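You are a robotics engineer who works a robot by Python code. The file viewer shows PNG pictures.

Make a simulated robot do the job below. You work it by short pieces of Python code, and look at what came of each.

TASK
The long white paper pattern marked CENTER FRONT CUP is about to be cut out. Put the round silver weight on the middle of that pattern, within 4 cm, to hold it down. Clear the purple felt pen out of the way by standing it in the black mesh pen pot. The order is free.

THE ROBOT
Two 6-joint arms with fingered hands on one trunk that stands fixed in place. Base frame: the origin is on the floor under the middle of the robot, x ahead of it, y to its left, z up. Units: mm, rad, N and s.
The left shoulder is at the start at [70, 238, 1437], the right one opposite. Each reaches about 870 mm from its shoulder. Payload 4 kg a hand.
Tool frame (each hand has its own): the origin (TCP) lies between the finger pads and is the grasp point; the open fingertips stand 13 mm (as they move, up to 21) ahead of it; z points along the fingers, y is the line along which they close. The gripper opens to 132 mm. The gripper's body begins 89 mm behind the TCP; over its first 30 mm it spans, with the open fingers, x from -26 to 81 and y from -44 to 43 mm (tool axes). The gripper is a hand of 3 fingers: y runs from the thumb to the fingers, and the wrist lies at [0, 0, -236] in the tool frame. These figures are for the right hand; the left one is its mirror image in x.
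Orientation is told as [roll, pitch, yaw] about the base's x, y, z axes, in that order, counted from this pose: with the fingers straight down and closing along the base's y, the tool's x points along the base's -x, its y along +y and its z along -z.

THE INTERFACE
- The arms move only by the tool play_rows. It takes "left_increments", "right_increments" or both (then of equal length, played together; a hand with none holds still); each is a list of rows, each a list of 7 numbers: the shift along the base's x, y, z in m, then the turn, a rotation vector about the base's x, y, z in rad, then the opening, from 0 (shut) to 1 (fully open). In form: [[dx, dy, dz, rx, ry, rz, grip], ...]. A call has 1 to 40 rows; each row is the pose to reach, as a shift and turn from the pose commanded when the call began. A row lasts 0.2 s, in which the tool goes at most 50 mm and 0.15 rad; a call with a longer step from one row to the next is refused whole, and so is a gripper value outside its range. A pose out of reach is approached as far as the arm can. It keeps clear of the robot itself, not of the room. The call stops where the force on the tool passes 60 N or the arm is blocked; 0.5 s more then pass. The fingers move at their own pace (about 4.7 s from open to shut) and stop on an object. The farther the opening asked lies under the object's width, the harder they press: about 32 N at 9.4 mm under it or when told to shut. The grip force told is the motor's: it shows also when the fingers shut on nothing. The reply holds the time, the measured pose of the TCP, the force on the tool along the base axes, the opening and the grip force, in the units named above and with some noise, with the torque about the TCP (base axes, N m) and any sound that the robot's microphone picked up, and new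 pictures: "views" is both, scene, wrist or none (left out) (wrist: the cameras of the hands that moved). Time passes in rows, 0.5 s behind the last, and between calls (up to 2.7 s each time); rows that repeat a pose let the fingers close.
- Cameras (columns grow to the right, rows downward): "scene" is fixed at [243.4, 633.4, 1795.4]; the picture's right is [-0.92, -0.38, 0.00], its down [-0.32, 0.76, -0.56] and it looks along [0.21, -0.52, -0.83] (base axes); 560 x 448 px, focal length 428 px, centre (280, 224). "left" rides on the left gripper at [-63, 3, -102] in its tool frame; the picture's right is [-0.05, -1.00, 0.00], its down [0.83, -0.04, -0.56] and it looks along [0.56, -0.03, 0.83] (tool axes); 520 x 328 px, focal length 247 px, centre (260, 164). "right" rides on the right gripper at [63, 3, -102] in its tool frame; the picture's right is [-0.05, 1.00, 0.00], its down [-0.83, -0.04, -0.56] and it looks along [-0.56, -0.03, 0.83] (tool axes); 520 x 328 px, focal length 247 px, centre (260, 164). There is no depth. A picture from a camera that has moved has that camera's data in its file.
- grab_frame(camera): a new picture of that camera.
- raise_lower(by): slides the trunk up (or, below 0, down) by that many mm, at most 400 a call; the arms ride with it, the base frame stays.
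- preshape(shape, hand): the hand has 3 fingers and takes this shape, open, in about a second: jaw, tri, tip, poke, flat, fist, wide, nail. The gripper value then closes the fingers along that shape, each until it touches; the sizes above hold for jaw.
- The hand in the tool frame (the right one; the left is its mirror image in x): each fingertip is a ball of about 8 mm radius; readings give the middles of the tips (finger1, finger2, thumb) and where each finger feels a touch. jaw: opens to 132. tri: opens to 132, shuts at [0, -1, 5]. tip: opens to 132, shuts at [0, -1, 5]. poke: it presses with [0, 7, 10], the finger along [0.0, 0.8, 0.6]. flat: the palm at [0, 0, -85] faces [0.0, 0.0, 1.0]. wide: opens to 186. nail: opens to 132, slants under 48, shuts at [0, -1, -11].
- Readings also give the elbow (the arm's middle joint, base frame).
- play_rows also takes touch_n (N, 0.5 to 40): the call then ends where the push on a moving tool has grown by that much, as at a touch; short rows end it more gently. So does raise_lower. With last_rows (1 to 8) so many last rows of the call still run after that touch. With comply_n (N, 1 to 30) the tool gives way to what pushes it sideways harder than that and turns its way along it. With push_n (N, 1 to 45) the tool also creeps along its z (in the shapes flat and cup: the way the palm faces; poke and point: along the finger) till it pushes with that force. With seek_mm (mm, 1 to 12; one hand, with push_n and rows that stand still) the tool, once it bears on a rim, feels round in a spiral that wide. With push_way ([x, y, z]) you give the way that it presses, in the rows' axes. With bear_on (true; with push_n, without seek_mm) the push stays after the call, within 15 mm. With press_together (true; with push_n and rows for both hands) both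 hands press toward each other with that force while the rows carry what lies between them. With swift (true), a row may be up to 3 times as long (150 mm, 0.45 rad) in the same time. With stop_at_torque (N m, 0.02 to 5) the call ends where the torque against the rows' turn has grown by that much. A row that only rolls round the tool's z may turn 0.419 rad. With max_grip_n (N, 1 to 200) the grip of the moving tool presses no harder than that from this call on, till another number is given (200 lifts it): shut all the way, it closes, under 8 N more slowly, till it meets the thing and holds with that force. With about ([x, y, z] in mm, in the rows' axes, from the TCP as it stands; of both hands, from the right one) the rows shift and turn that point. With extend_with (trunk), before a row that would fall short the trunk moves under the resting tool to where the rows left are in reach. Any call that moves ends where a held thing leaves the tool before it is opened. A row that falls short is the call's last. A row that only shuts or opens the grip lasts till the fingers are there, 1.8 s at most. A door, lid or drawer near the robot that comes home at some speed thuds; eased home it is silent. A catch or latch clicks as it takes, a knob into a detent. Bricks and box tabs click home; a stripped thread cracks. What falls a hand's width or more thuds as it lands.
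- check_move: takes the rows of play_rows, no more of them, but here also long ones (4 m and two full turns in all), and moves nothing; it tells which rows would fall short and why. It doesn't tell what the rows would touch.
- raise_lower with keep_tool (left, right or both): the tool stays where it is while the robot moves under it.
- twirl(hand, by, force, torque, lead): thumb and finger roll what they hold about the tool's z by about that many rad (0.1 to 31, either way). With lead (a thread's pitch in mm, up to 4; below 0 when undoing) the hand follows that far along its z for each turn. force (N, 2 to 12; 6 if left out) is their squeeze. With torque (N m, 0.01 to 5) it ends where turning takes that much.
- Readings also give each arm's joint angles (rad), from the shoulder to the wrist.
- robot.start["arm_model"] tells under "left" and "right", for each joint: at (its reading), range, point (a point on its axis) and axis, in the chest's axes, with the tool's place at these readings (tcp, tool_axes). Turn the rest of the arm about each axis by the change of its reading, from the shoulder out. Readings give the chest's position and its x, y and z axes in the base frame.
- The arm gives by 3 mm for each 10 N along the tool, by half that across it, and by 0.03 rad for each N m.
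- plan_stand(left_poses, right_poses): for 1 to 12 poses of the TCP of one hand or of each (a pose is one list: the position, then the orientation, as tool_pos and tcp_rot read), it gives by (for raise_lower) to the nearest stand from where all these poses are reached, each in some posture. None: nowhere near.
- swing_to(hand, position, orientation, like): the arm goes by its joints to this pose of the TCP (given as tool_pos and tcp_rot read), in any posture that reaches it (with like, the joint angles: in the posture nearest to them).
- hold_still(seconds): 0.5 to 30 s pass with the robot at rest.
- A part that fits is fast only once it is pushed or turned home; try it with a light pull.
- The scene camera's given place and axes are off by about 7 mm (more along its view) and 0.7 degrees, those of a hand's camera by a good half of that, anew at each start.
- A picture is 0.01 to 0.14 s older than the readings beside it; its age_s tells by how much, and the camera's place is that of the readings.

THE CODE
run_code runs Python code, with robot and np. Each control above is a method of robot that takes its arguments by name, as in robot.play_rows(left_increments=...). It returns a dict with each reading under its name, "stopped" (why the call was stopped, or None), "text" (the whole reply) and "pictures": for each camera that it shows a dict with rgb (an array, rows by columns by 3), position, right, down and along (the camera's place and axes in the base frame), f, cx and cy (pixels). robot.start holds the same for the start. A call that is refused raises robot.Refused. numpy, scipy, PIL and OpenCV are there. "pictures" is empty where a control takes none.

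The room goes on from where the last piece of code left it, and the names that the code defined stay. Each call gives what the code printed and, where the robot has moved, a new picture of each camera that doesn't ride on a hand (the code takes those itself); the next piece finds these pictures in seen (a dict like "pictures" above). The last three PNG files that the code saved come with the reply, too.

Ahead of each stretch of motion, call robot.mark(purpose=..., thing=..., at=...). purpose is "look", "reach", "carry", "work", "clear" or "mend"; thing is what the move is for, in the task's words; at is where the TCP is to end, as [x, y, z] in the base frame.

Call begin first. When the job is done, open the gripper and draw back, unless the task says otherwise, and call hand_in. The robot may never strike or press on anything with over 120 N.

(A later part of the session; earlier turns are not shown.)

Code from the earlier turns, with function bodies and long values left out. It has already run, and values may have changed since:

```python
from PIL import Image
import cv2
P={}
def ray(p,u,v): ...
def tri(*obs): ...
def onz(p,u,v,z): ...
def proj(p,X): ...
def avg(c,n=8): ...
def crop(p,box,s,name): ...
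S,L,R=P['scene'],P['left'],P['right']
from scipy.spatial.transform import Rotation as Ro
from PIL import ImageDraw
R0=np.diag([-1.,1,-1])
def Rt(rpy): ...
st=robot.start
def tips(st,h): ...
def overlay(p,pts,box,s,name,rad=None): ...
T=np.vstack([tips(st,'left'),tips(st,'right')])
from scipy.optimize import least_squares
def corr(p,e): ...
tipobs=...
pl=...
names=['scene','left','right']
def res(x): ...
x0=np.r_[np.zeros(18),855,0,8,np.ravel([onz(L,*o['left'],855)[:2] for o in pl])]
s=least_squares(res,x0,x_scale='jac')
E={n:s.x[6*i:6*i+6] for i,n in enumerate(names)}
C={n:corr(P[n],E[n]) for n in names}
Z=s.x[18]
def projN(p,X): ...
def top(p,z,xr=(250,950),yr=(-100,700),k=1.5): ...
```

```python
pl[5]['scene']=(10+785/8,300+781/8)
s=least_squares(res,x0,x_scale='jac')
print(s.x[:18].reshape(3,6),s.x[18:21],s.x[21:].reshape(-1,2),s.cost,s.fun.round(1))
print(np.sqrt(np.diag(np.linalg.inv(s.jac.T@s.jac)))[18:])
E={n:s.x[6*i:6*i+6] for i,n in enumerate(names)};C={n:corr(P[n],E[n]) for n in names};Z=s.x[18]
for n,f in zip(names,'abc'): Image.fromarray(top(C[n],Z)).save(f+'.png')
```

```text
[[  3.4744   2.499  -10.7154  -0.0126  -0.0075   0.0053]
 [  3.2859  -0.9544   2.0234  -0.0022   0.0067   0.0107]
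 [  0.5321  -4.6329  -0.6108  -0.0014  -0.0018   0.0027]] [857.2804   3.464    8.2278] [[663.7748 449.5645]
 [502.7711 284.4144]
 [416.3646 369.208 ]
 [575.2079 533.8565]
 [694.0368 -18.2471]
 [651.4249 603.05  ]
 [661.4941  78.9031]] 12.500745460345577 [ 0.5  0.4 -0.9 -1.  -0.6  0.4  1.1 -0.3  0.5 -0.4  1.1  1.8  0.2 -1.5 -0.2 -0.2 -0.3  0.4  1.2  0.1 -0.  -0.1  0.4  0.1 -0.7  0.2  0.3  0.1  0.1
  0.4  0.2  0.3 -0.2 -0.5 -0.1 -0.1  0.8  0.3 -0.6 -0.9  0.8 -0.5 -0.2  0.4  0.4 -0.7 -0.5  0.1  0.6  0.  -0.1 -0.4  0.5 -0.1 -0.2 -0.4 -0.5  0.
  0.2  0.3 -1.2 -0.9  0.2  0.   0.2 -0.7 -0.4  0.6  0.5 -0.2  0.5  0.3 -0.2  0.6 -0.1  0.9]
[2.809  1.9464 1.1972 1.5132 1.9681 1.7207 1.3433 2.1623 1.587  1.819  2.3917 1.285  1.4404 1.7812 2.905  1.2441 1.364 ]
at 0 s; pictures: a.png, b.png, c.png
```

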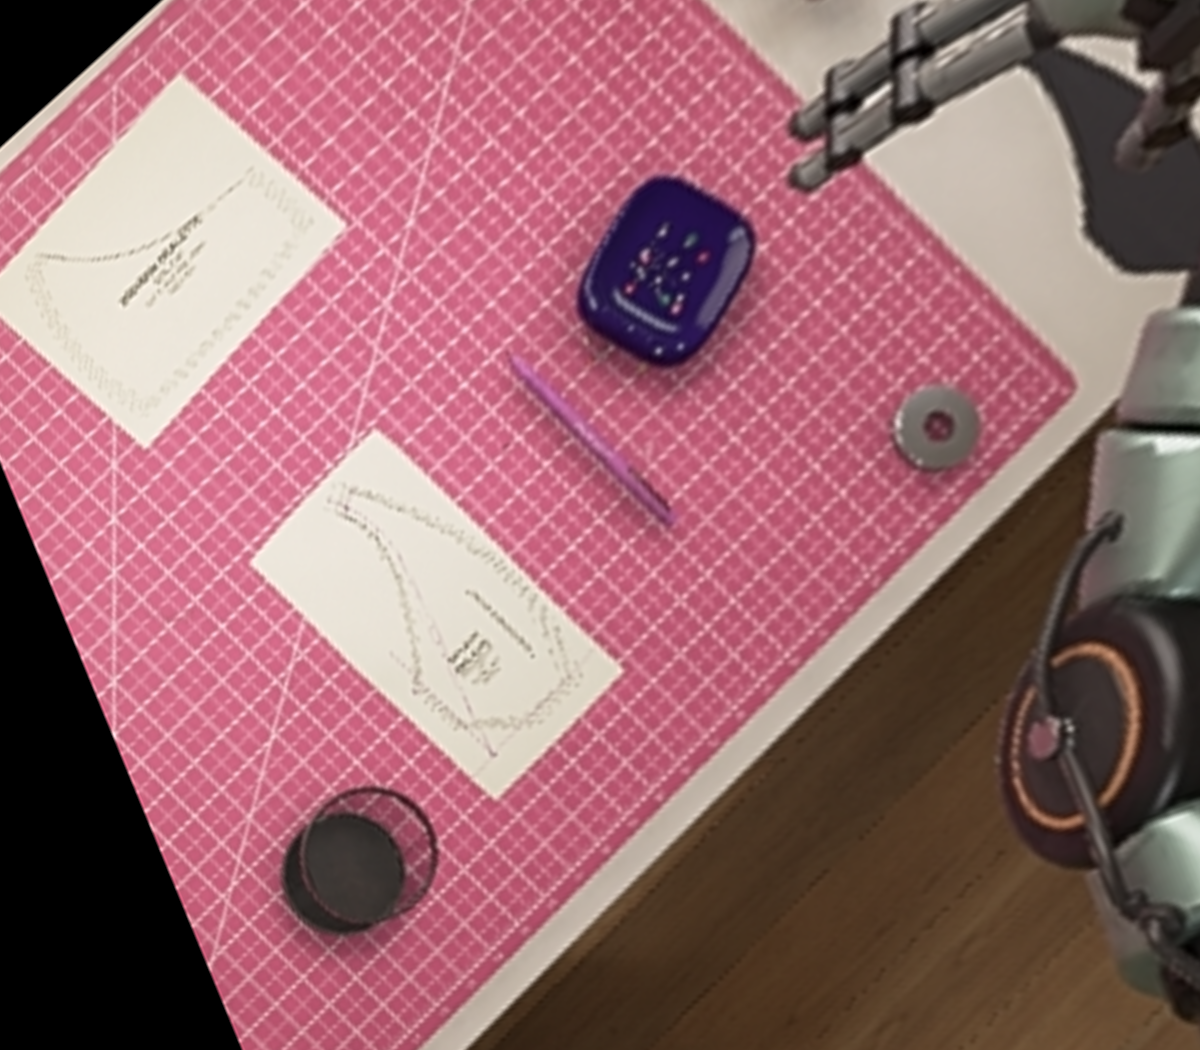

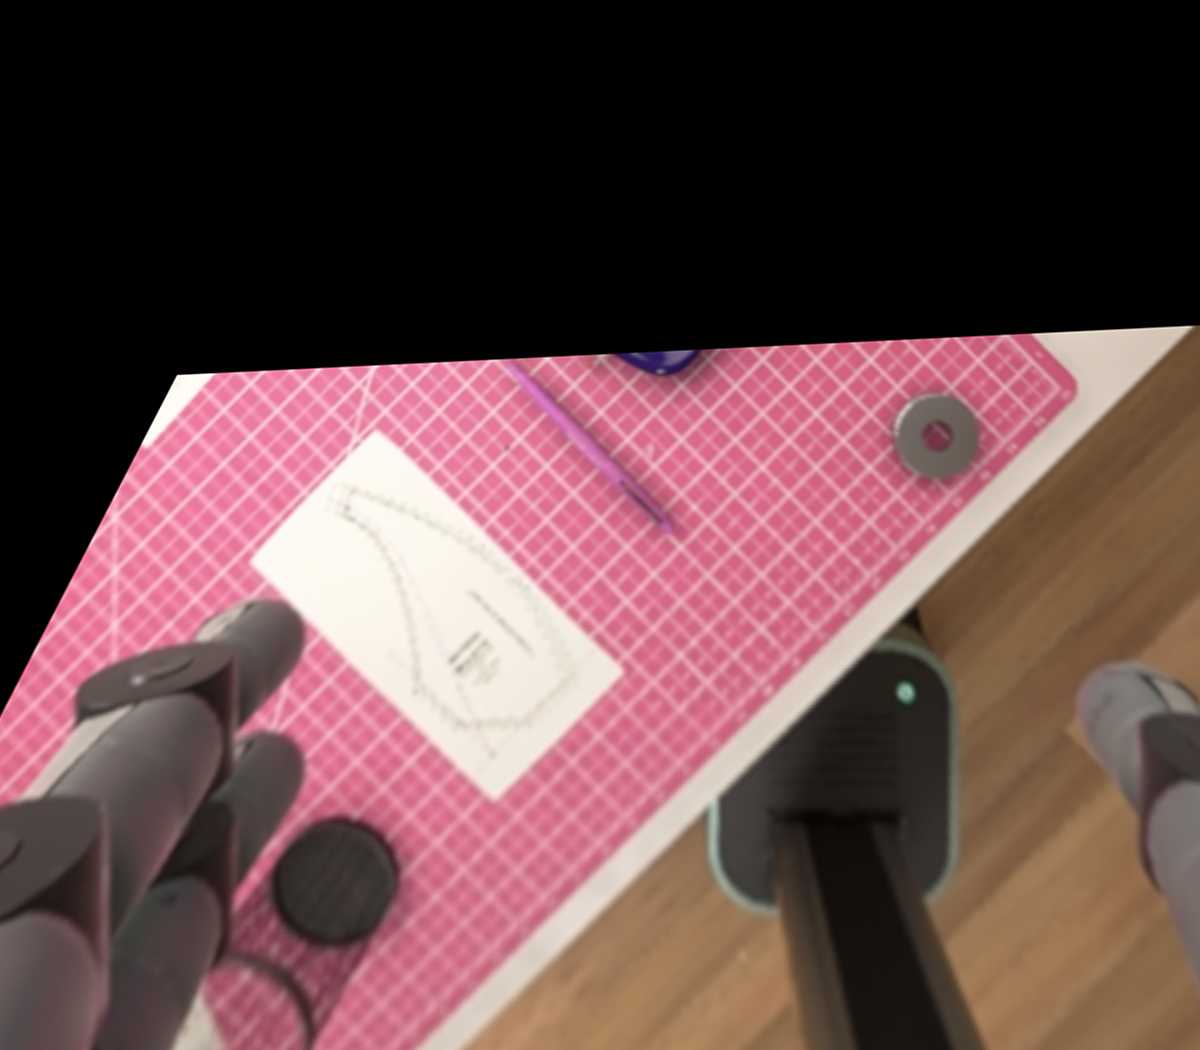

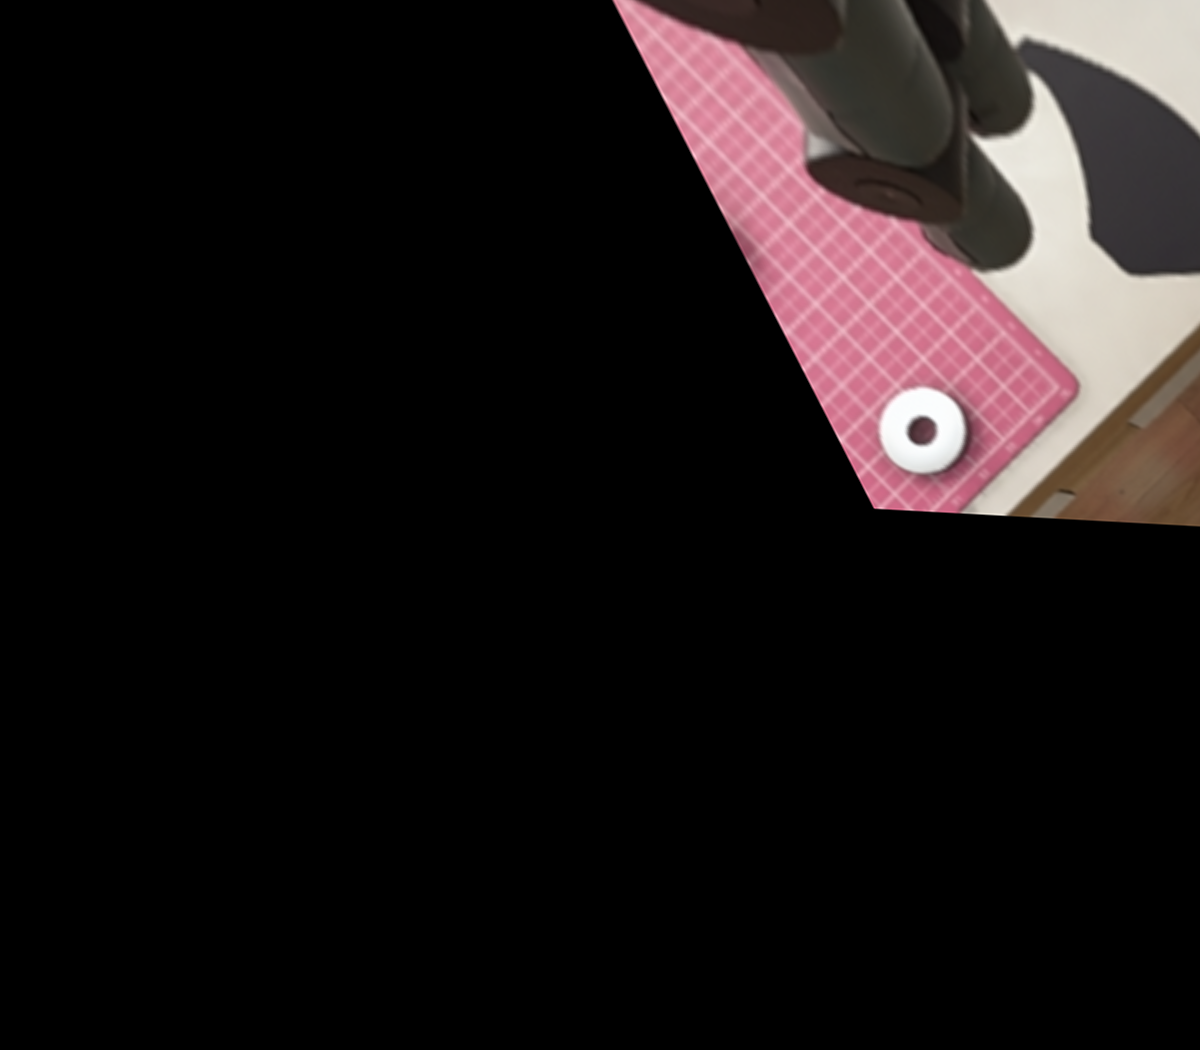

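```python
S,L,R=C['scene'],C['left'],C['right']
print('pot top',tri((S,130+876/7,240+990/7),(L,60+297/5,20+1028/5)))
print('pot floor',tri((S,130+891/7,240+1056/7),(L,60+386/5,20+865/5)))
print('pen ends',onz(S,130+97/7,240+349/7,Z+5),onz(S,130+546/7,240+195/7,Z+5),onz(L,734/3,268/3,Z+5))
def circ(c,r,n=36): return [np.array(c)+[r*np.cos(a),r*np.sin(a),0] for a in np.linspace(0,2*np.pi,n,endpoint=False)]
def rpy(Rm): return Ro.from_matrix(Rm@R0.T).as_euler('xyz')
yaw=np.radians(43)
Rpot=Rt([0,-np.radians(70),yaw]);print(Rpot)
poses=[[661,79,878,0,0,0],[540,409,878,0,0,0.5],[685,333,865,0,0,yaw],[375,480,975,*rpy(Rpot)],[375,480,1090,*rpy(Rpot)]]
print(robot.plan_stand(left_poses=[list(map(float,p)) for p in poses])['text'])
AM=robot.start['arm_model']['left']
def fk(q,chest):
    Rm=np.eye(3);t=np.zeros(3);pts=[]
    for i in range(7):
        a=np.array(AM['axis'][i]);p=np.array(AM['point'][i]);pts.append(Rm@p+t)
        Ri=Ro.from_rotvec(a*(q[i]-AM['at'][i])).as_matrix();t=t+Rm@(p-Ri@p);Rm=Rm@Ri
    A=np.array(st['chest axes']).T
    return A@(Rm@np.array(AM['tcp'])+t)+chest,A@Rm@np.array(AM['tool_axes']).T,np.array(pts)@A.T+chest
def ik(pos,Rm,chest,q0):
    idx=[0,1,3,4,5,6];rg=np.array(AM['range'])[idx]
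    def f(v):
        q=np.zeros(7);q[idx]=v;p,Rr,_=fk(q,chest);return np.r_[p-pos,300*Ro.from_matrix(Rr@Rm.T).as_rotvec()]
    o=least_squares(f,np.clip(np.array(q0)[idx],rg[:,0]+1e-3,rg[:,1]-1e-3),bounds=(rg[:,0],rg[:,1]));q=np.zeros(7);q[idx]=o.x
    return q,np.linalg.norm(o.fun)
print(fk(st['left_joint angles'],np.array(st['chest position']))[:2])
for dzc in [-130,-160,-200]:
    ch=np.array(st['chest position'])+[0,0,dzc];q=st['left_joint angles'];print(dzc)
    for p in poses:
        q,e=ik(np.array(p[:3]),Rt(p[3:]),ch,q);pts=fk(q,ch)[2];print(q.round(2),round(e,1),pts[3].round(),pts[5].round())
```

```text
pot top (array([365.7, 472.6, 947.8]), [0.7, 0.7])
pot floor (array([367.7, 472.9, 861.5]), [1.0, 1.0])
pen ends [713.2 364.7 862.3] [598.2 253.8 862.3] [596.3 251.9 862.3]
[[-0.2501 -0.682   0.6872]
 [-0.2333  0.7314  0.6409]
 [-0.9397  0.     -0.342 ]]
by: None
(array([ 652.3592,  237.1256, 1161.5751]), array([[-1.    , -0.0021,  0.0029],
       [-0.0021,  1.    , -0.0001],
       [-0.0029, -0.0001, -1.    ]]))
-130
[ 1.16 -0.25  0.    0.19 -0.1  -1.36  1.82] 2.0 [ 367.  158. 1210.] [ 659.   80. 1115.]
[ 1.18  0.33  0.    0.03  0.13 -1.4   1.72] 80.4 [ 362.  341. 1220.] [ 632.  443. 1089.]
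[ 1.15  0.15  0.    0.19  0.06 -1.32  2.17] 13.3 [ 372.  284. 1205.] [ 669.  330. 1105.]
[-0.68  0.64  0.    2.33 -0.72 -1.23  3.  ] 17.8 [ -68.  428. 1087.] [ 225.  311. 1055.]
[-0.55  0.94  0.    2.51 -0.5  -1.57  3.  ] 43.7 [  -2.  496. 1130.] [ 249.  304. 1140.]
-160
[ 1.07 -0.26  0.    0.46 -0.12 -1.54  1.8 ] 0.0 [ 356.  155. 1153.] [ 661.   79. 1114.]
[ 0.5   0.44  0.    1.39  0.41 -1.91  1.99] 0.0 [ 235.  373. 1036.] [ 540.  409. 1114.]
[ 1.2   0.15  0.    0.19  0.06 -1.38  2.17] 6.2 [ 376.  285. 1189.] [ 677.  332. 1103.]
[-0.67  0.73  0.    2.41 -0.67 -1.33  3.  ] 21.0 [ -56.  450. 1071.] [ 226.  307. 1052.]
[-0.46  1.02  0.    2.51 -0.4  -1.65  3.  ] 58.3 [  23.  511. 1114.] [ 266.  308. 1132.]
-200
[ 1.05 -0.27  0.    0.62 -0.13 -1.68  1.79] 0.0 [ 353.  152. 1108.] [ 661.   79. 1114.]
[ 0.54  0.46  0.    1.45  0.43 -2.01  2.01] 0.0 [ 244.  379. 1006.] [ 540.  409. 1114.]
[ 1.18  0.15  0.    0.34  0.06 -1.53  2.18] 0.0 [ 375.  286. 1145.] [ 685.  333. 1101.]
[-0.64  0.85  0.    2.51 -0.58 -1.49  3.  ] 27.3 [ -33.  477. 1049.] [ 230.  300. 1048.]
[-0.28  1.17  0.    2.51 -0.16 -1.76  3.  ] 74.9 [  65.  532. 1107.] [ 292.  313. 1140.]
at 0 s; pictures: scene
```

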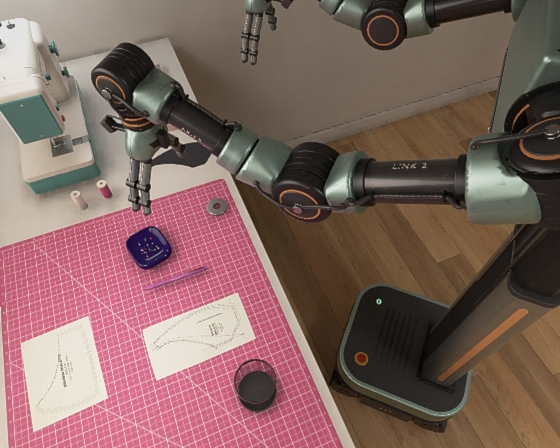

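```python
rg=np.array(AM['range']);idx=[0,1,3,4,5,6]
def margin(q): return min(np.min((q-rg[:,0])[idx]),np.min((rg[:,1]-q)[idx]))
ch0=np.array(st['chest position'])
for dzc in [-100,-175]:
  for pit in [-70,-60]:
    print(dzc,pit)
    for psi in [-30,-15,0,15,30,60,90,120,150,180,210]:
        out=[]
        for z in [970,1075]:
            best=None
            for q0 in ([-.3,.7,0,2,0,-1.3,2],[.3,.4,0,1.6,-1,-1.5,-2],[.3,.4,0,1.6,-1,-1.5,2.8]):
                q,e=ik(np.array([367,473,z]),Rt([0,np.radians(pit),np.radians(psi)]),ch0+[0,0,dzc],q0)
                if best is None or e<best[1]-.1: best=(q,e)
            q,e=best;out.append(f"{q.round(2)} e={e:.0f} m={margin(q):.2f} elb={fk(q,ch0+[0,0,dzc])[2][3].round()}")
        print(psi,*out)
```

```text
-100 -70
-30 [-1.15  1.49  0.    1.55  0.81  0.95  1.87] e=35 m=0.00 elb=[  60.  557. 1299.] [-1.12  1.57  0.    1.43  0.79  1.17  2.01] e=112 m=0.03 elb=[  83.  558. 1310.]
-15 [-1.15  1.4   0.    1.74  1.2   0.82  1.51] e=44 m=0.00 elb=[  31.  553. 1287.] [-1.15  1.47  0.    1.77 -1.86 -0.98 -1.66] e=125 m=0.00 elb=[  52.  556. 1296.]
0 [-1.15  1.33  0.    1.96 -1.43 -0.85 -2.12] e=38 m=0.00 elb=[  12.  548. 1278.] [-1.15  1.44  0.    2.2  -1.16 -1.11 -2.39] e=109 m=0.00 elb=[  44.  555. 1292.]
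15 [-1.15  1.33  0.    2.15 -1.04 -1.04 -2.41] e=16 m=0.00 elb=[  11.  548. 1278.] [-1.15  1.54  0.    2.4  -0.83 -1.42 -2.54] e=77 m=0.00 elb=[  72.  557. 1305.]
30 [-0.97  1.02  0.    2.25 -0.84 -1.06 -2.78] e=0 m=0.19 elb=[ -51.  510. 1217.] [-1.05  1.57  0.    2.5  -0.57 -1.61 -2.58] e=41 m=0.01 elb=[  85.  558. 1311.]
60 [-0.52  0.27  0.    2.19 -0.94 -1.26  2.93] e=0 m=0.07 elb=[ -58.  324. 1054.] [-0.46  0.51  0.    2.48 -0.73 -1.6   2.78] e=0 m=0.03 elb=[ -29.  392. 1073.]
90 [-0.15  0.06  0.    1.93 -1.17 -1.66  2.95] e=0 m=0.05 elb=[  52.  256. 1016.] [-0.05  0.08  0.    2.18 -1.2  -1.8   2.63] e=0 m=0.21 elb=[  83.  264. 1016.]
120 [ 0.18  0.1   0.    1.47 -1.15 -2.01 -3.  ] e=37 m=0.00 elb=[ 155.  269. 1028.] [ 0.16  0.03  0.    1.85 -1.44 -2.01  2.83] e=56 m=0.00 elb=[ 151.  246. 1025.]
150 [ 1.    0.24  0.    0.03 -0.68 -2.01 -2.32] e=55 m=0.00 elb=[ 348.  312. 1193.] [ 1.13  0.29  0.    0.03 -0.78 -2.01 -2.46] e=121 m=0.00 elb=[ 361.  330. 1234.]
180 [ 1.01  0.39  0.    0.03 -0.29 -2.01 -2.06] e=87 m=0.00 elb=[ 337.  359. 1204.] [ 1.13  0.44  0.    0.03 -0.42 -2.01 -2.18] e=157 m=0.00 elb=[ 345.  374. 1241.]
210 [-1.15  2.34  0.    1.28  2.81 -1.63 -1.46] e=113 m=0.00 elb=[ 286.  467. 1400.] [-1.15  2.4   0.    1.12  2.86 -1.92 -1.49] e=55 m=0.00 elb=[ 298.  454. 1405.]
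-100 -60
-30 [-1.15  1.56  0.    1.54  0.79  0.83  1.93] e=61 m=0.00 elb=[  80.  558. 1308.] [-0.96  1.57  0.    1.35  0.48  1.02  2.33] e=137 m=0.19 elb=[  87.  558. 1312.]
-15 [-1.15  1.47  0.    1.77 -1.81 -0.68 -1.7 ] e=70 m=0.00 elb=[  53.  556. 1296.] [-1.15  1.53  0.    1.84 -1.69 -0.84 -1.8 ] e=153 m=0.00 elb=[  69.  557. 1304.]
0 [-1.15  1.43  0.    2.04 -1.13 -0.8  -2.31] e=60 m=0.00 elb=[  42.  555. 1291.] [-1.14  1.57  0.    2.34 -0.82 -1.19 -2.59] e=130 m=0.01 elb=[  82.  558. 1309.]
15 [-1.15  1.48  0.    2.21 -0.76 -1.07 -2.49] e=36 m=0.00 elb=[  55.  556. 1297.] [-1.01  1.57  0.    2.49 -0.5  -1.41 -2.71] e=95 m=0.02 elb=[  86.  558. 1311.]
30 [-1.12  1.57  0.    2.32 -0.5  -1.31 -2.46] e=6 m=0.03 elb=[  83.  558. 1310.] [-0.89  1.57  0.    2.51 -0.29 -1.53 -2.68] e=59 m=0.00 elb=[  89.  558. 1313.]
60 [-0.5   0.44  0.    2.28 -0.63 -1.44  2.88] e=0 m=0.12 elb=[ -42.  373. 1067.] [-0.39  0.78  0.    2.51 -0.34 -1.83  2.93] e=4 m=0.00 elb=[  11.  464. 1116.]
90 [-0.13  0.15  0.    2.02 -0.93 -1.78  2.9 ] e=0 m=0.10 elb=[  58.  285. 1019.] [ 0.01  0.21  0.    2.24 -0.96 -2.    2.61] e=0 m=0.01 elb=[ 102.  304. 1023.]
120 [ 0.14  0.14  0.    1.59 -0.98 -2.01 -3.  ] e=49 m=0.00 elb=[ 144.  281. 1027.] [ 0.14 -0.    0.    1.95 -1.35 -2.01  2.83] e=79 m=0.00 elb=[ 144.  236. 1023.]
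150 [ 1.05  0.26  0.    0.03 -0.58 -2.01 -2.32] e=69 m=0.00 elb=[ 354.  319. 1209.] [ 1.19  0.31  0.    0.03 -0.67 -2.01 -2.46] e=122 m=0.00 elb=[ 364.  336. 1252.]
180 [ 1.05  0.41  0.    0.03 -0.23 -2.01 -2.04] e=61 m=0.00 elb=[ 340.  364. 1217.] [ 1.18  0.46  0.    0.03 -0.34 -2.01 -2.14] e=136 m=0.00 elb=[ 348.  378. 1255.]
210 [-1.15  2.35  0.    1.28  2.8  -1.53 -1.46] e=80 m=0.00 elb=[ 288.  465. 1401.] [-1.15  2.41  0.    1.09  2.85 -1.83 -1.5 ] e=24 m=0.00 elb=[ 300.  451. 1406.]
-175 -70
-30 [-1.15  1.56  0.    1.47  0.82  1.11  1.94] e=91 m=0.00 elb=[  79.  558. 1233.] [-0.88  1.57  0.    1.24  0.51  1.27  2.38] e=160 m=0.27 elb=[  89.  558. 1239.]
-15 [-1.15  1.45  0.    1.76 -1.89 -0.94 -1.65] e=102 m=0.00 elb=[  46.  555. 1218.] [-1.15  1.52  0.    1.85 -1.74 -1.09 -1.78] e=180 m=0.00 elb=[  67.  557. 1228.]
0 [-1.15  1.4   0.    2.11 -1.25 -1.01 -2.29] e=90 m=0.00 elb=[  32.  553. 1212.] [-1.11  1.57  0.    2.5  -0.9  -1.43 -2.66] e=152 m=0.02 elb=[  83.  558. 1235.]
15 [-1.15  1.46  0.    2.32 -0.89 -1.3  -2.51] e=60 m=0.00 elb=[  51.  556. 1220.] [-1.01  1.57  0.    2.51 -0.71 -1.54 -2.67] e=115 m=0.00 elb=[  86.  558. 1236.]
30 [-1.11  1.57  0.    2.43 -0.62 -1.55 -2.5 ] e=26 m=0.04 elb=[  83.  558. 1235.] [-0.87  1.57  0.    2.51 -0.46 -1.63 -2.68] e=83 m=0.00 elb=[  89.  558. 1239.]
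60 [-0.49  0.42  0.    2.41 -0.79 -1.48  2.81] e=0 m=0.11 elb=[-42. 368. 990.] [-0.22  0.52  0.    2.51 -0.69 -1.78  2.57] e=31 m=0.00 elb=[ 38. 396. 983.]
90 [-0.09  0.08  0.    2.12 -1.19 -1.76  2.73] e=0 m=0.25 elb=[ 70. 261. 941.] [ 0.09  0.1   0.    2.3  -1.24 -1.89  2.37] e=0 m=0.12 elb=[130. 270. 947.]
120 [ 0.14  0.05  0.    1.77 -1.36 -2.01  2.94] e=52 m=0.00 elb=[145. 253. 949.] [ 0.27 -0.01  0.    1.98 -1.61 -2.01  2.55] e=59 m=0.00 elb=[184. 234. 960.]
150 [ 1.09  0.28  0.    0.03 -0.74 -2.01 -2.42] e=103 m=0.00 elb=[ 358.  325. 1146.] [ 1.26  0.34  0.    0.03 -0.88 -2.01 -2.59] e=161 m=0.00 elb=[ 367.  343. 1198.]
180 [ 1.09  0.43  0.    0.03 -0.37 -2.01 -2.14] e=137 m=0.00 elb=[ 343.  370. 1154.] [ 1.25  0.48  0.    0.03 -0.54 -2.01 -2.29] e=203 m=0.00 elb=[ 350.  384. 1199.]
210 [-1.15  2.38  0.    1.17  2.85 -1.83 -1.48] e=71 m=0.00 elb=[ 295.  457. 1329.] [-1.1   2.42  0.    1.1   2.86 -2.01 -1.47] e=39 m=0.00 elb=[ 298.  449. 1344.]
-175 -60
-30 [-1.05  1.57  0.    1.42  0.61  0.96  2.17] e=117 m=0.11 elb=[  85.  558. 1236.] [-0.37  1.54  0.    1.18  2.86 -1.21 -0.03] e=175 m=0.00 elb=[  94.  558. 1241.]
-15 [-1.15  1.51  0.    1.8  -1.74 -0.79 -1.75] e=129 m=0.00 elb=[  65.  557. 1227.] [-0.85  1.57  0.    2.51 -0.49 -1.13 -2.99] e=203 m=0.00 elb=[  90.  558. 1239.]
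0 [-1.15  1.52  0.    2.23 -0.91 -1.06 -2.51] e=111 m=0.00 elb=[  69.  557. 1228.] [-0.82  1.57  0.    2.51 -0.41 -1.28 -2.91] e=166 m=0.00 elb=[  90.  558. 1240.]
15 [-1.09  1.57  0.    2.4  -0.6  -1.33 -2.61] e=80 m=0.06 elb=[  84.  558. 1235.] [-0.66  1.57  0.    2.51 -0.16 -1.41 -2.92] e=131 m=0.00 elb=[  94.  558. 1243.]
30 [-0.97  1.57  0.    2.48 -0.36 -1.49 -2.62] e=45 m=0.03 elb=[  87.  558. 1237.] [-0.49  1.57  0.    2.51  0.1  -1.55 -2.92] e=97 m=0.00 elb=[  96.  558. 1247.]
60 [-0.45  0.68  0.    2.47 -0.43 -1.72  2.9 ] e=0 m=0.05 elb=[ -11.  439. 1024.] [-0.11  0.72  0.    2.51 -0.33 -2.01  2.68] e=36 m=0.00 elb=[  75.  449. 1020.]
90 [-0.05  0.19  0.    2.19 -0.94 -1.94  2.7 ] e=0 m=0.07 elb=[ 85. 299. 946.] [ 0.16  0.11  0.    2.32 -1.16 -2.01  2.33] e=19 m=0.00 elb=[149. 273. 952.]
120 [ 0.12  0.04  0.    1.87 -1.25 -2.01  2.96] e=73 m=0.00 elb=[138. 250. 947.] [ 0.26 -0.08  0.    2.09 -1.57 -2.01  2.53] e=84 m=0.00 elb=[181. 211. 961.]
150 [ 1.15  0.3   0.    0.03 -0.64 -2.01 -2.41] e=106 m=0.00 elb=[ 362.  331. 1163.] [ 1.32  0.35  0.    0.03 -0.76 -2.01 -2.58] e=159 m=0.00 elb=[ 369.  348. 1216.]
180 [ 1.14  0.44  0.    0.03 -0.3  -2.01 -2.11] e=116 m=0.00 elb=[ 346.  374. 1168.] [ 1.3   0.49  0.    0.03 -0.45 -2.01 -2.23] e=184 m=0.00 elb=[ 351.  388. 1215.]
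210 [-1.15  2.39  0.    1.15  2.84 -1.74 -1.49] e=39 m=0.00 elb=[ 297.  455. 1330.] [-1.08  2.42  0.    1.02  2.84 -2.01 -1.49] e=3 m=0.00 elb=[ 297.  449. 1349.]
at 0 s; pictures: none, as the robot has not moved
```

```python
cur=dict(st)
def upd(r,show=True):
    global cur
    cur={**cur,**r}
    if show: print('\n'.join(l for l in r['text'].split('\n') if not l.startswith('right') and not l.startswith('chest axes')))
    return r
def here(): return np.array(cur['left_tool_pos'],float),Rt(cur['left_tcp_rot'])
def torows(poses):
    p0,r0=here()
    return [[*map(float,(np.array(p)-p0)/1000),*map(float,Ro.from_matrix(Rm@r0.T).as_rotvec()),float(g)] for p,Rm,g in poses]
def ease(n): t=np.arange(1,n+1)/n; return t*t*(3-2*t)
def bez(pts,t):
    pts=[np.array(p,float) for p in pts]
    while len(pts)>1: pts=[a*(1-t)+b*t for a,b in zip(pts,pts[1:])]
    return pts[0]
def slerp(Ra,Rb,t): return Ro.from_rotvec(Ro.from_matrix(Rb@Ra.T).as_rotvec()*t).as_matrix()@Ra
def curve(ctrl,Rb,g,n):
    p0,r0=here();return [(bez([p0]+ctrl,t),slerp(r0,Rb,t),g) for t in ease(n)]
views=[]
robot.mark(purpose='reach',thing='round silver weight',at=[661,79,879])
upd(robot.raise_lower(by=-155))
views.append(avg('left',4))
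rows=torows(curve([[661,95,985],[661.5,79,925]],Rt([0,0,0.25]),78/132,10))
ck=robot.check_move(left_increments=rows);print(ck['text'])
crop(views[-1],(0,0,520,328),3,'a.png')
```

```text
time_s: 2.4
left_tool_pos: [655.6, 237.4, 1004.8]
left_tcp_rot: [0.0, 0.0, 0.002]
left_wrist_force: [-1.1, -0.4, 0.4]
left_ft_torque: [-0.01, 0.02, 0.02]
left_width: 131.7
left_gripper_force: 0.2
left_shape: jaw
left_fingertips: [[-12.2, 73.7, 5.0], [11.6, 74.1, 5.2], [0.2, -75.1, 3.4]]
left_joint angles: [0.995, 0.0, 0.0, 1.03, 0.002, -2.023, 1.573]
left_elbow: [354.4, 239.7, 1131.5]
trunk travel left (down, up): [-727.0, 213.0]
chest position: [5.2, 1.3, 1282.1]
every row is in reach
left fingertips at the last pose, as now bent (base frame): [[654.0, 154.0, 920.0], [631.0, 148.0, 920.0], [679.0, 7.0, 921.0]]
at 2 s; pictures: scene, a.png
```

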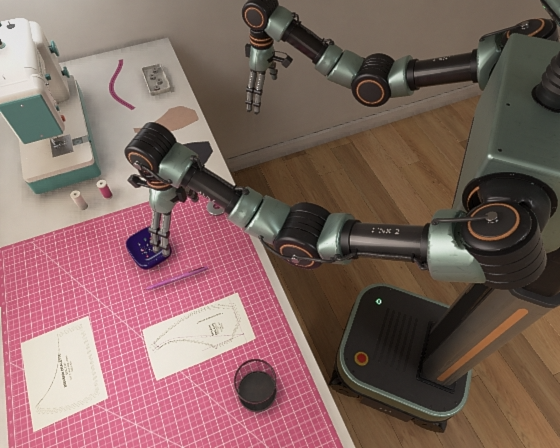

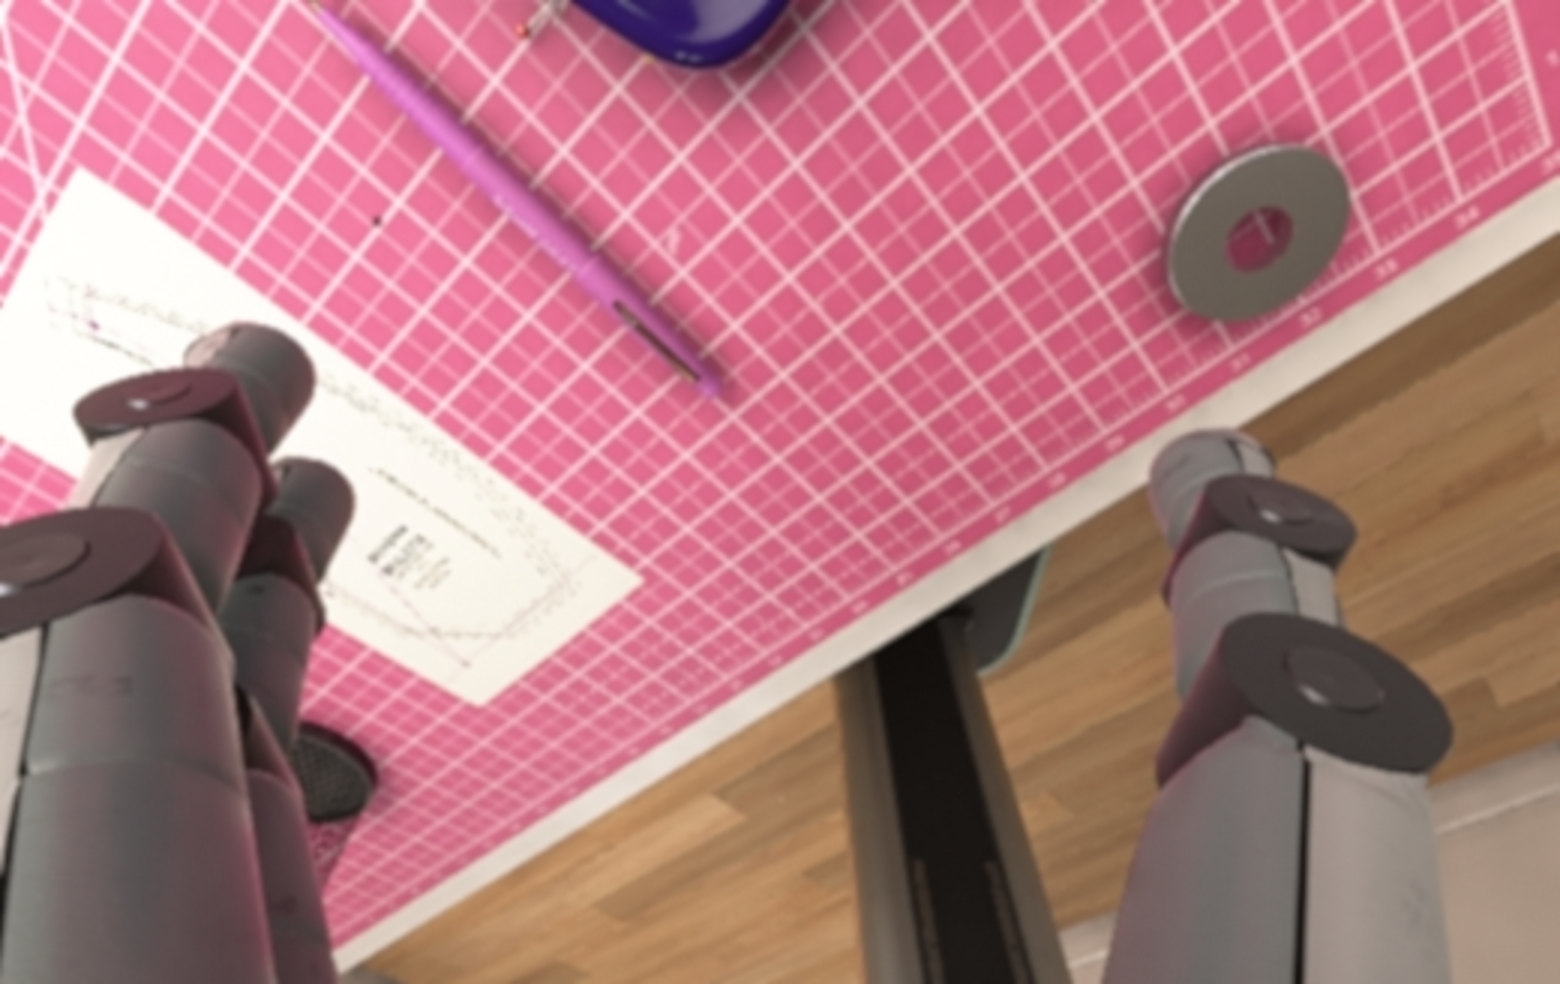

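```python
upd(robot.play_rows(left_increments=rows))
views.append(avg('left',4))
V=[corr(v,E['left']) for v in views]
print(onz(V[0],1260/3,237/3,Z+8),onz(V[0],645/3,579/3,Z),onz(V[0],77/3,166/3,Z))
overlay(V[1],circ([661.5,79,Z+8],27.5)+circ([661.5,79,Z],27.5,18)+list(tips(cur,'left')),(0,0,520,328),3,'a.png')
```

```text
time_s: 5.4
left_tool_pos: [661.1, 79.8, 924.7]
left_tcp_rot: [-0.002, 0.004, 0.25]
left_wrist_force: [-0.4, 0.0, -0.2]
left_ft_torque: [0.02, 0.01, 0.0]
left_width: 77.4
left_gripper_force: 0.1
left_shape: jaw
left_fingertips: [[-12.4, 46.5, 5.2], [11.7, 47.2, 5.6], [-0.2, -47.6, 3.7]]
left_joint angles: [1.021, -0.272, 0.0, 0.686, -0.14, -1.719, 2.032]
left_elbow: [349.9, 154.2, 1146.0]
left joints allow a turn about the tool's z of: [4.887, -0.873]
trunk travel left (down, up): [-727.0, 213.0]
chest position: [5.6, 0.9, 1282.1]
[661.   76.6 865.3] [502.9 282.3 857.3] [663.9 448.4 857.3]
at 5 s; pictures: scene, a.png
```

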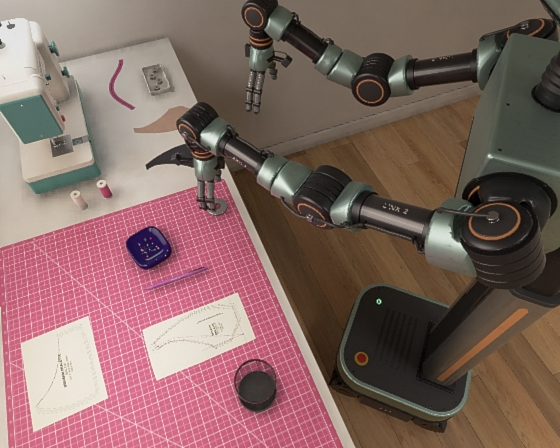

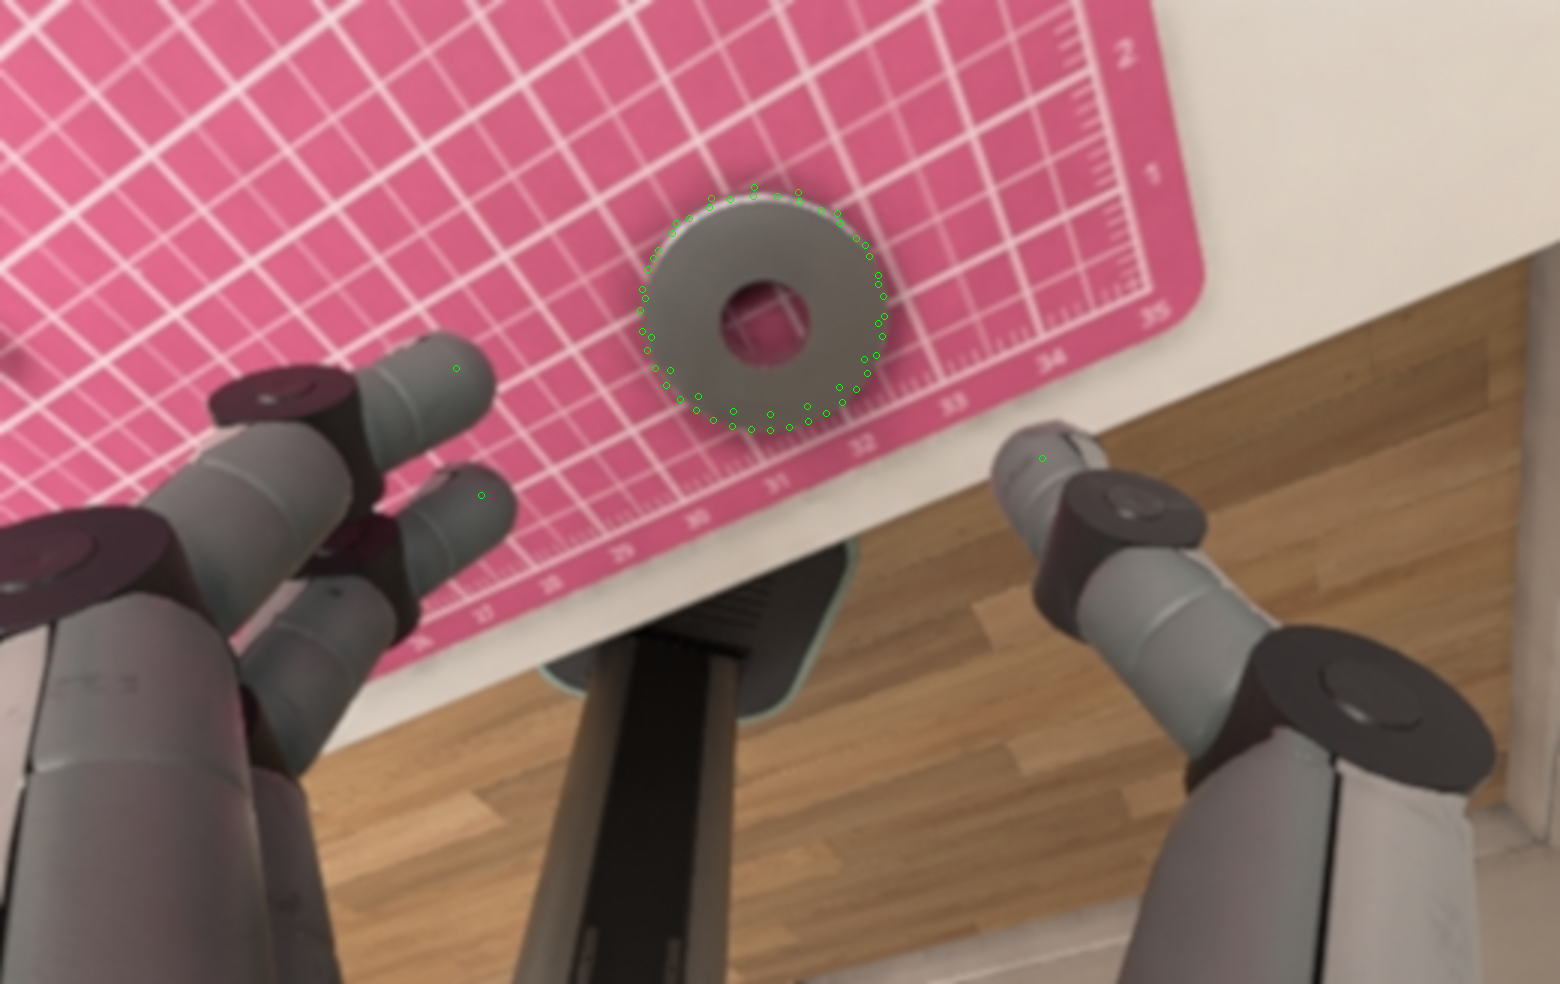

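```python
Rw=Rt([0,0,0.25]);W=np.array([661.3,77.8])
ps=[([*W,z],Rw,70/132) for z in [918,905,892,883,880]]
upd(robot.play_rows(left_increments=torows(ps)),False)
ps=[([*W,z],Rw,70/132) for z in np.arange(878,865,-1.5)]
upd(robot.play_rows(left_increments=torows(ps),touch_n=2.5))
v=corr(avg('left',3),E['left'])
overlay(v,circ([661.5,79,Z+8],27.5)+list(tips(cur,'left')),(0,0,520,328),3,'a.png')
```

```text
time_s: 9.1
left_tool_pos: [661.5, 77.3, 867.3]
left_tcp_rot: [0.003, -0.001, 0.248]
left_wrist_force: [1.3, 0.3, 1.0]
left_ft_torque: [0.04, 0.01, -0.04]
left_width: 69.7
left_gripper_force: 0.1
left_shape: jaw
left_fingertips: [[-11.5, 42.7, 5.5], [12.0, 43.5, 4.9], [-0.2, -44.3, 4.1]]
left_touch: [[-7.9, 44.1, 13.9], [13.0, 45.2, 14.3], -]
left_joint angles: [1.035, -0.264, 0.0, 0.476, -0.138, -1.52, 2.053]
left_elbow: [350.4, 155.6, 1148.7]
left joints allow a turn about the tool's z of: [5.061, -0.873]
trunk travel left (down, up): [-727.0, 213.0]
chest position: [5.6, 0.8, 1282.1]
stopped in row 9 (left hand): the force on the tool changed by as much as was asked; the commanded pose now lies on the row's line, as far along as the tool got
at 9 s; pictures: scene, a.png
```

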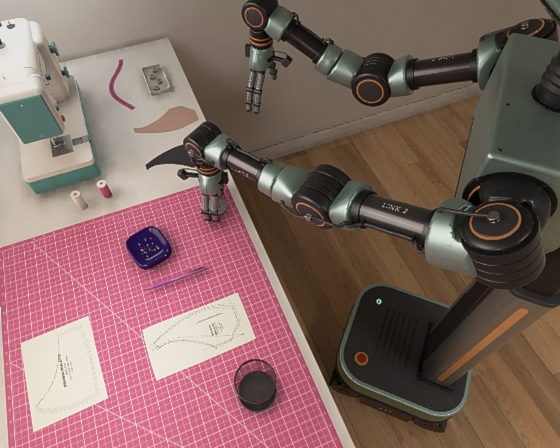

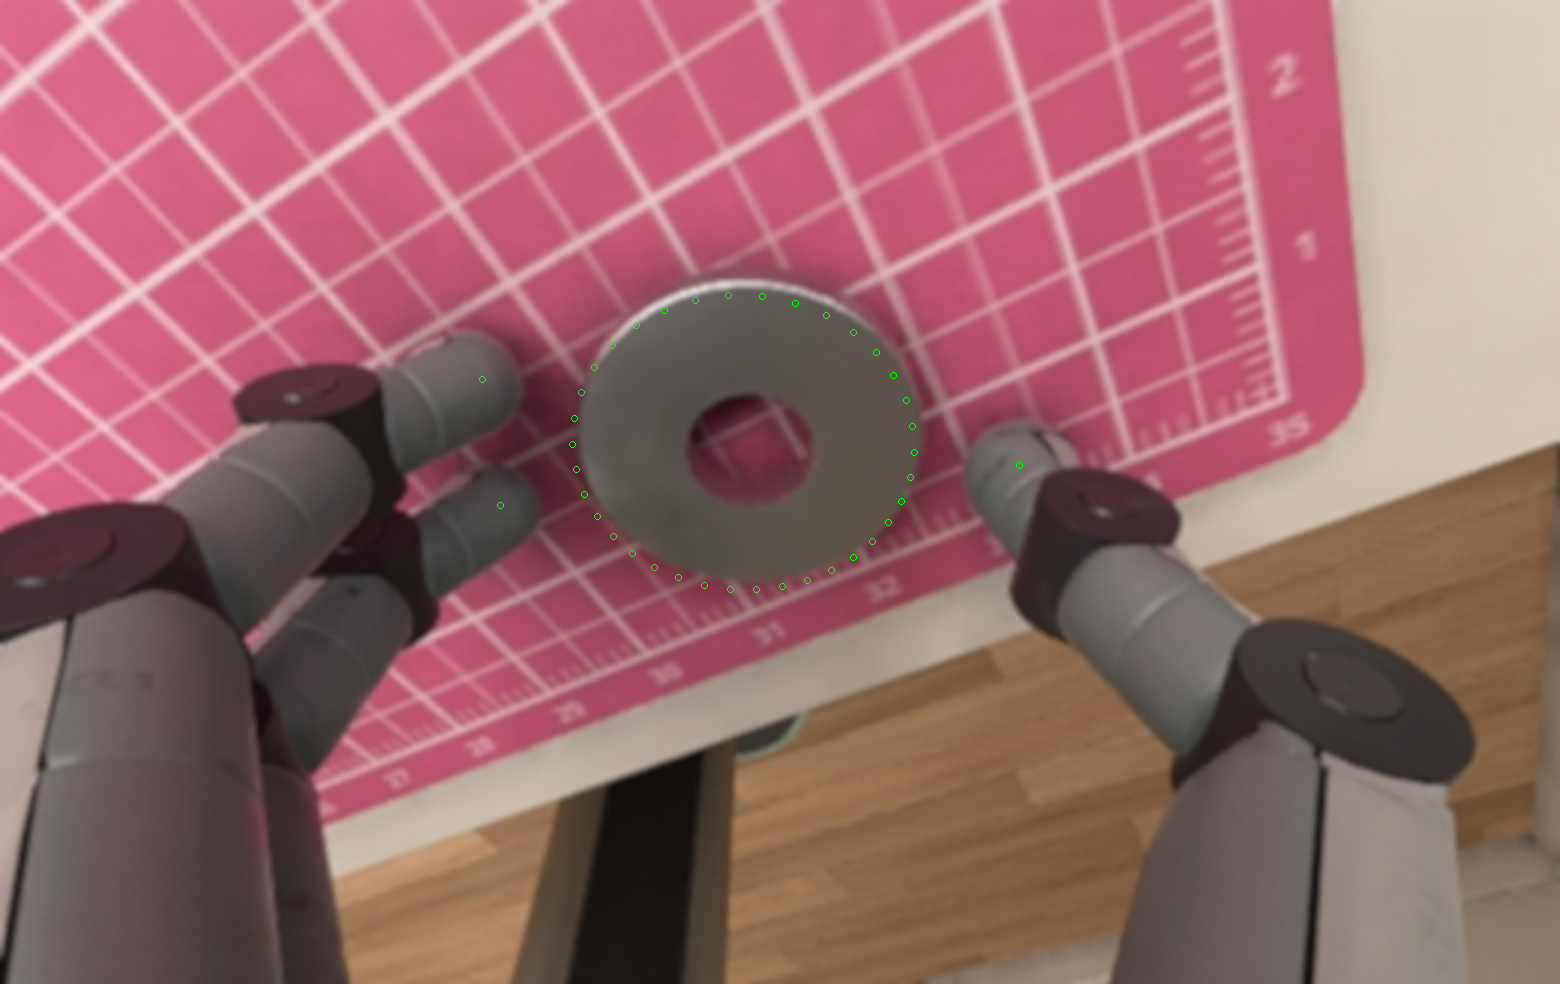

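```python
upd(robot.play_rows(left_increments=[[0,0,0.0002,0,0,0,0.3]]*2,max_grip_n=14))
vg=avg('left',3);v=corr(vg,E['left'])
overlay(v,list(tips(cur,'left')),(0,0,520,328),3,'a.png')
```

```text
time_s: 10.6
left_tool_pos: [662.3, 76.5, 872.0]
left_tcp_rot: [-0.001, -0.007, 0.25]
left_wrist_force: [-0.7, 1.5, 8.0]
left_ft_torque: [0.04, 0.0, -0.03]
left_width: 38.3
left_gripper_force: 4.1
left_shape: jaw
left_fingertips: [[-12.1, 26.7, 4.5], [11.8, 27.4, 5.2], [0.0, -24.1, 2.9]]
left_touch: [[-9.5, 25.6, 11.8], [10.2, 24.6, 10.8], [1.7, -25.8, 12.3]]
left_joint angles: [1.056, -0.262, 0.0, 0.452, -0.133, -1.513, 2.054]
left_elbow: [351.9, 155.4, 1154.1]
left joints allow a turn about the tool's z of: [5.061, -0.873]
trunk travel left (down, up): [-727.0, 213.0]
chest position: [4.3, 0.1, 1282.1]
at 11 s; pictures: scene, a.png
```

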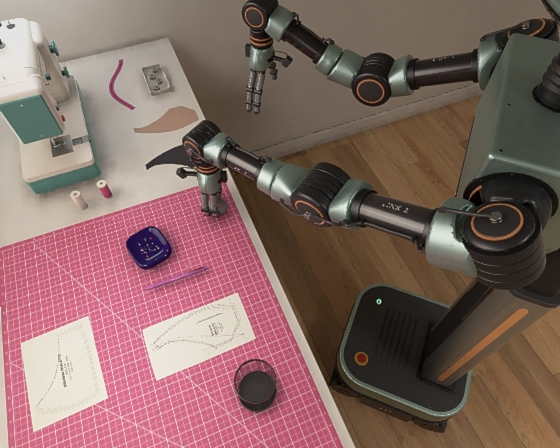

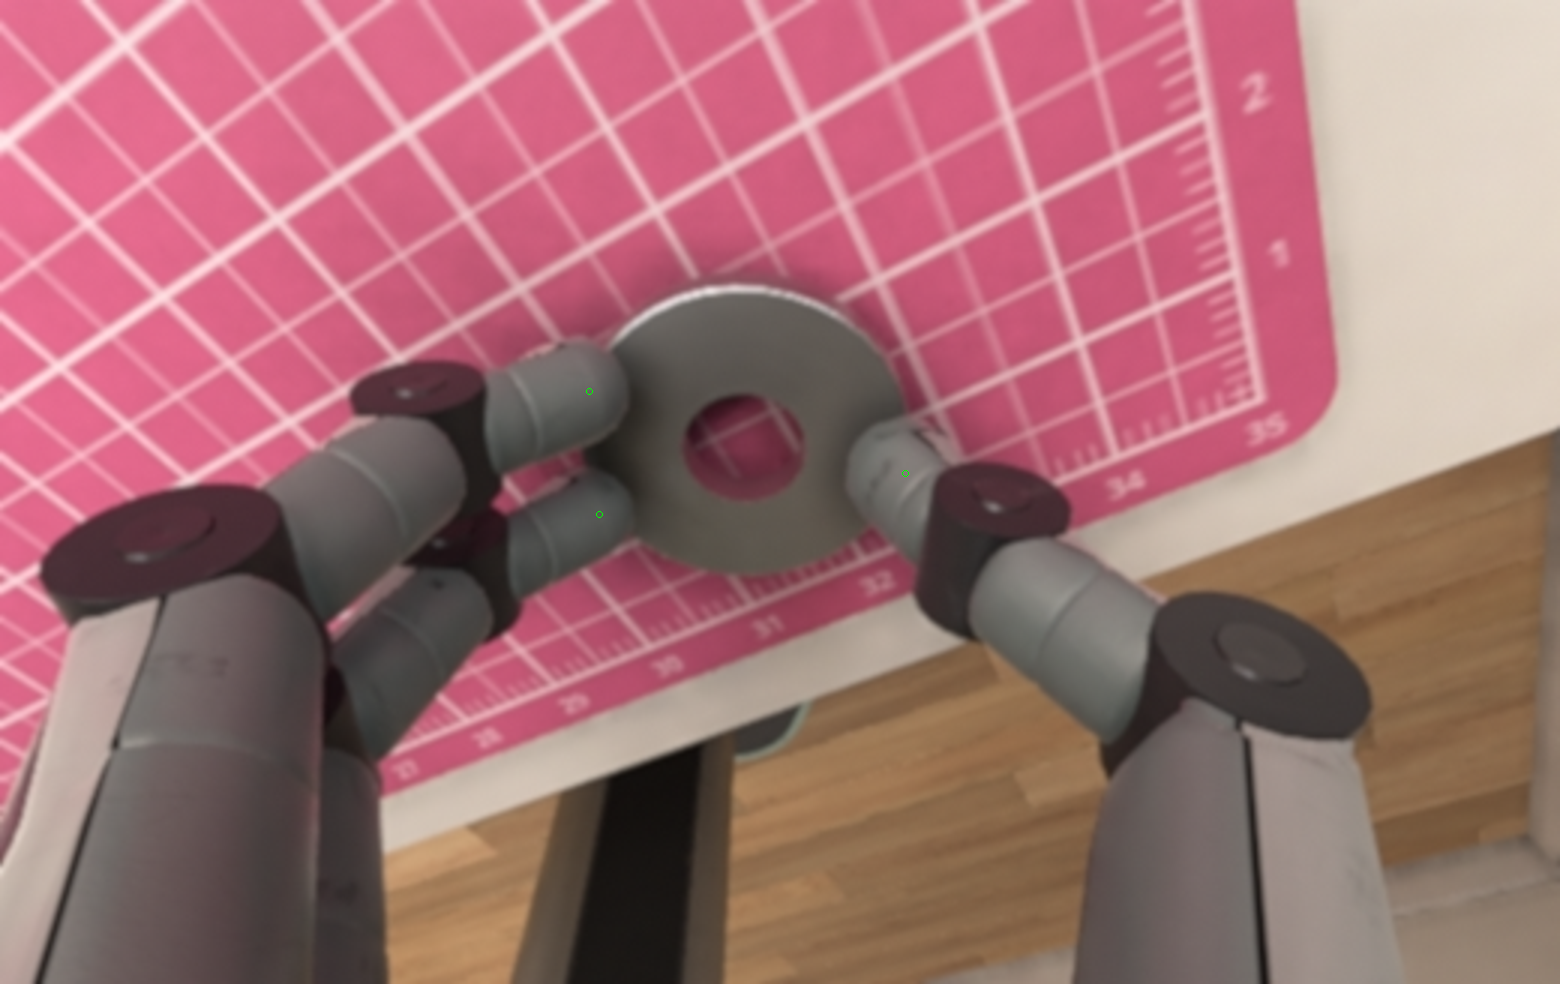

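```python
robot.mark(purpose='mend',thing='round silver weight',at=[662,77,880])
upd(robot.play_rows(left_increments=[[0,0,0.007,0,0,0,0.3],[0,0,0.014,0,0,0,0.34]]),False)
upd(robot.preshape(shape='nail',hand='left'))
crop(avg('left',2),(0,0,520,328),3,'a.png')
```

```text
time_s: 12.4
left_tool_pos: [661.9, 76.8, 882.0]
left_tcp_rot: [0.0, -0.003, 0.247]
left_wrist_force: [0.2, 0.5, 0.8]
left_ft_torque: [0.01, -0.01, -0.02]
left_width: 131.2
left_gripper_force: 0.1
left_shape: nail
left_fingertips: [[-11.4, 72.0, 5.8], [12.3, 73.7, 5.8], [0.1, -74.6, 5.4]]
left_joint angles: [1.026, -0.267, 0.0, 0.538, -0.14, -1.573, 2.047]
left_elbow: [349.0, 153.2, 1148.9]
trunk travel left (down, up): [-727.0, 213.0]
chest position: [4.8, -0.3, 1281.8]
at 12 s; pictures: scene, a.png
```

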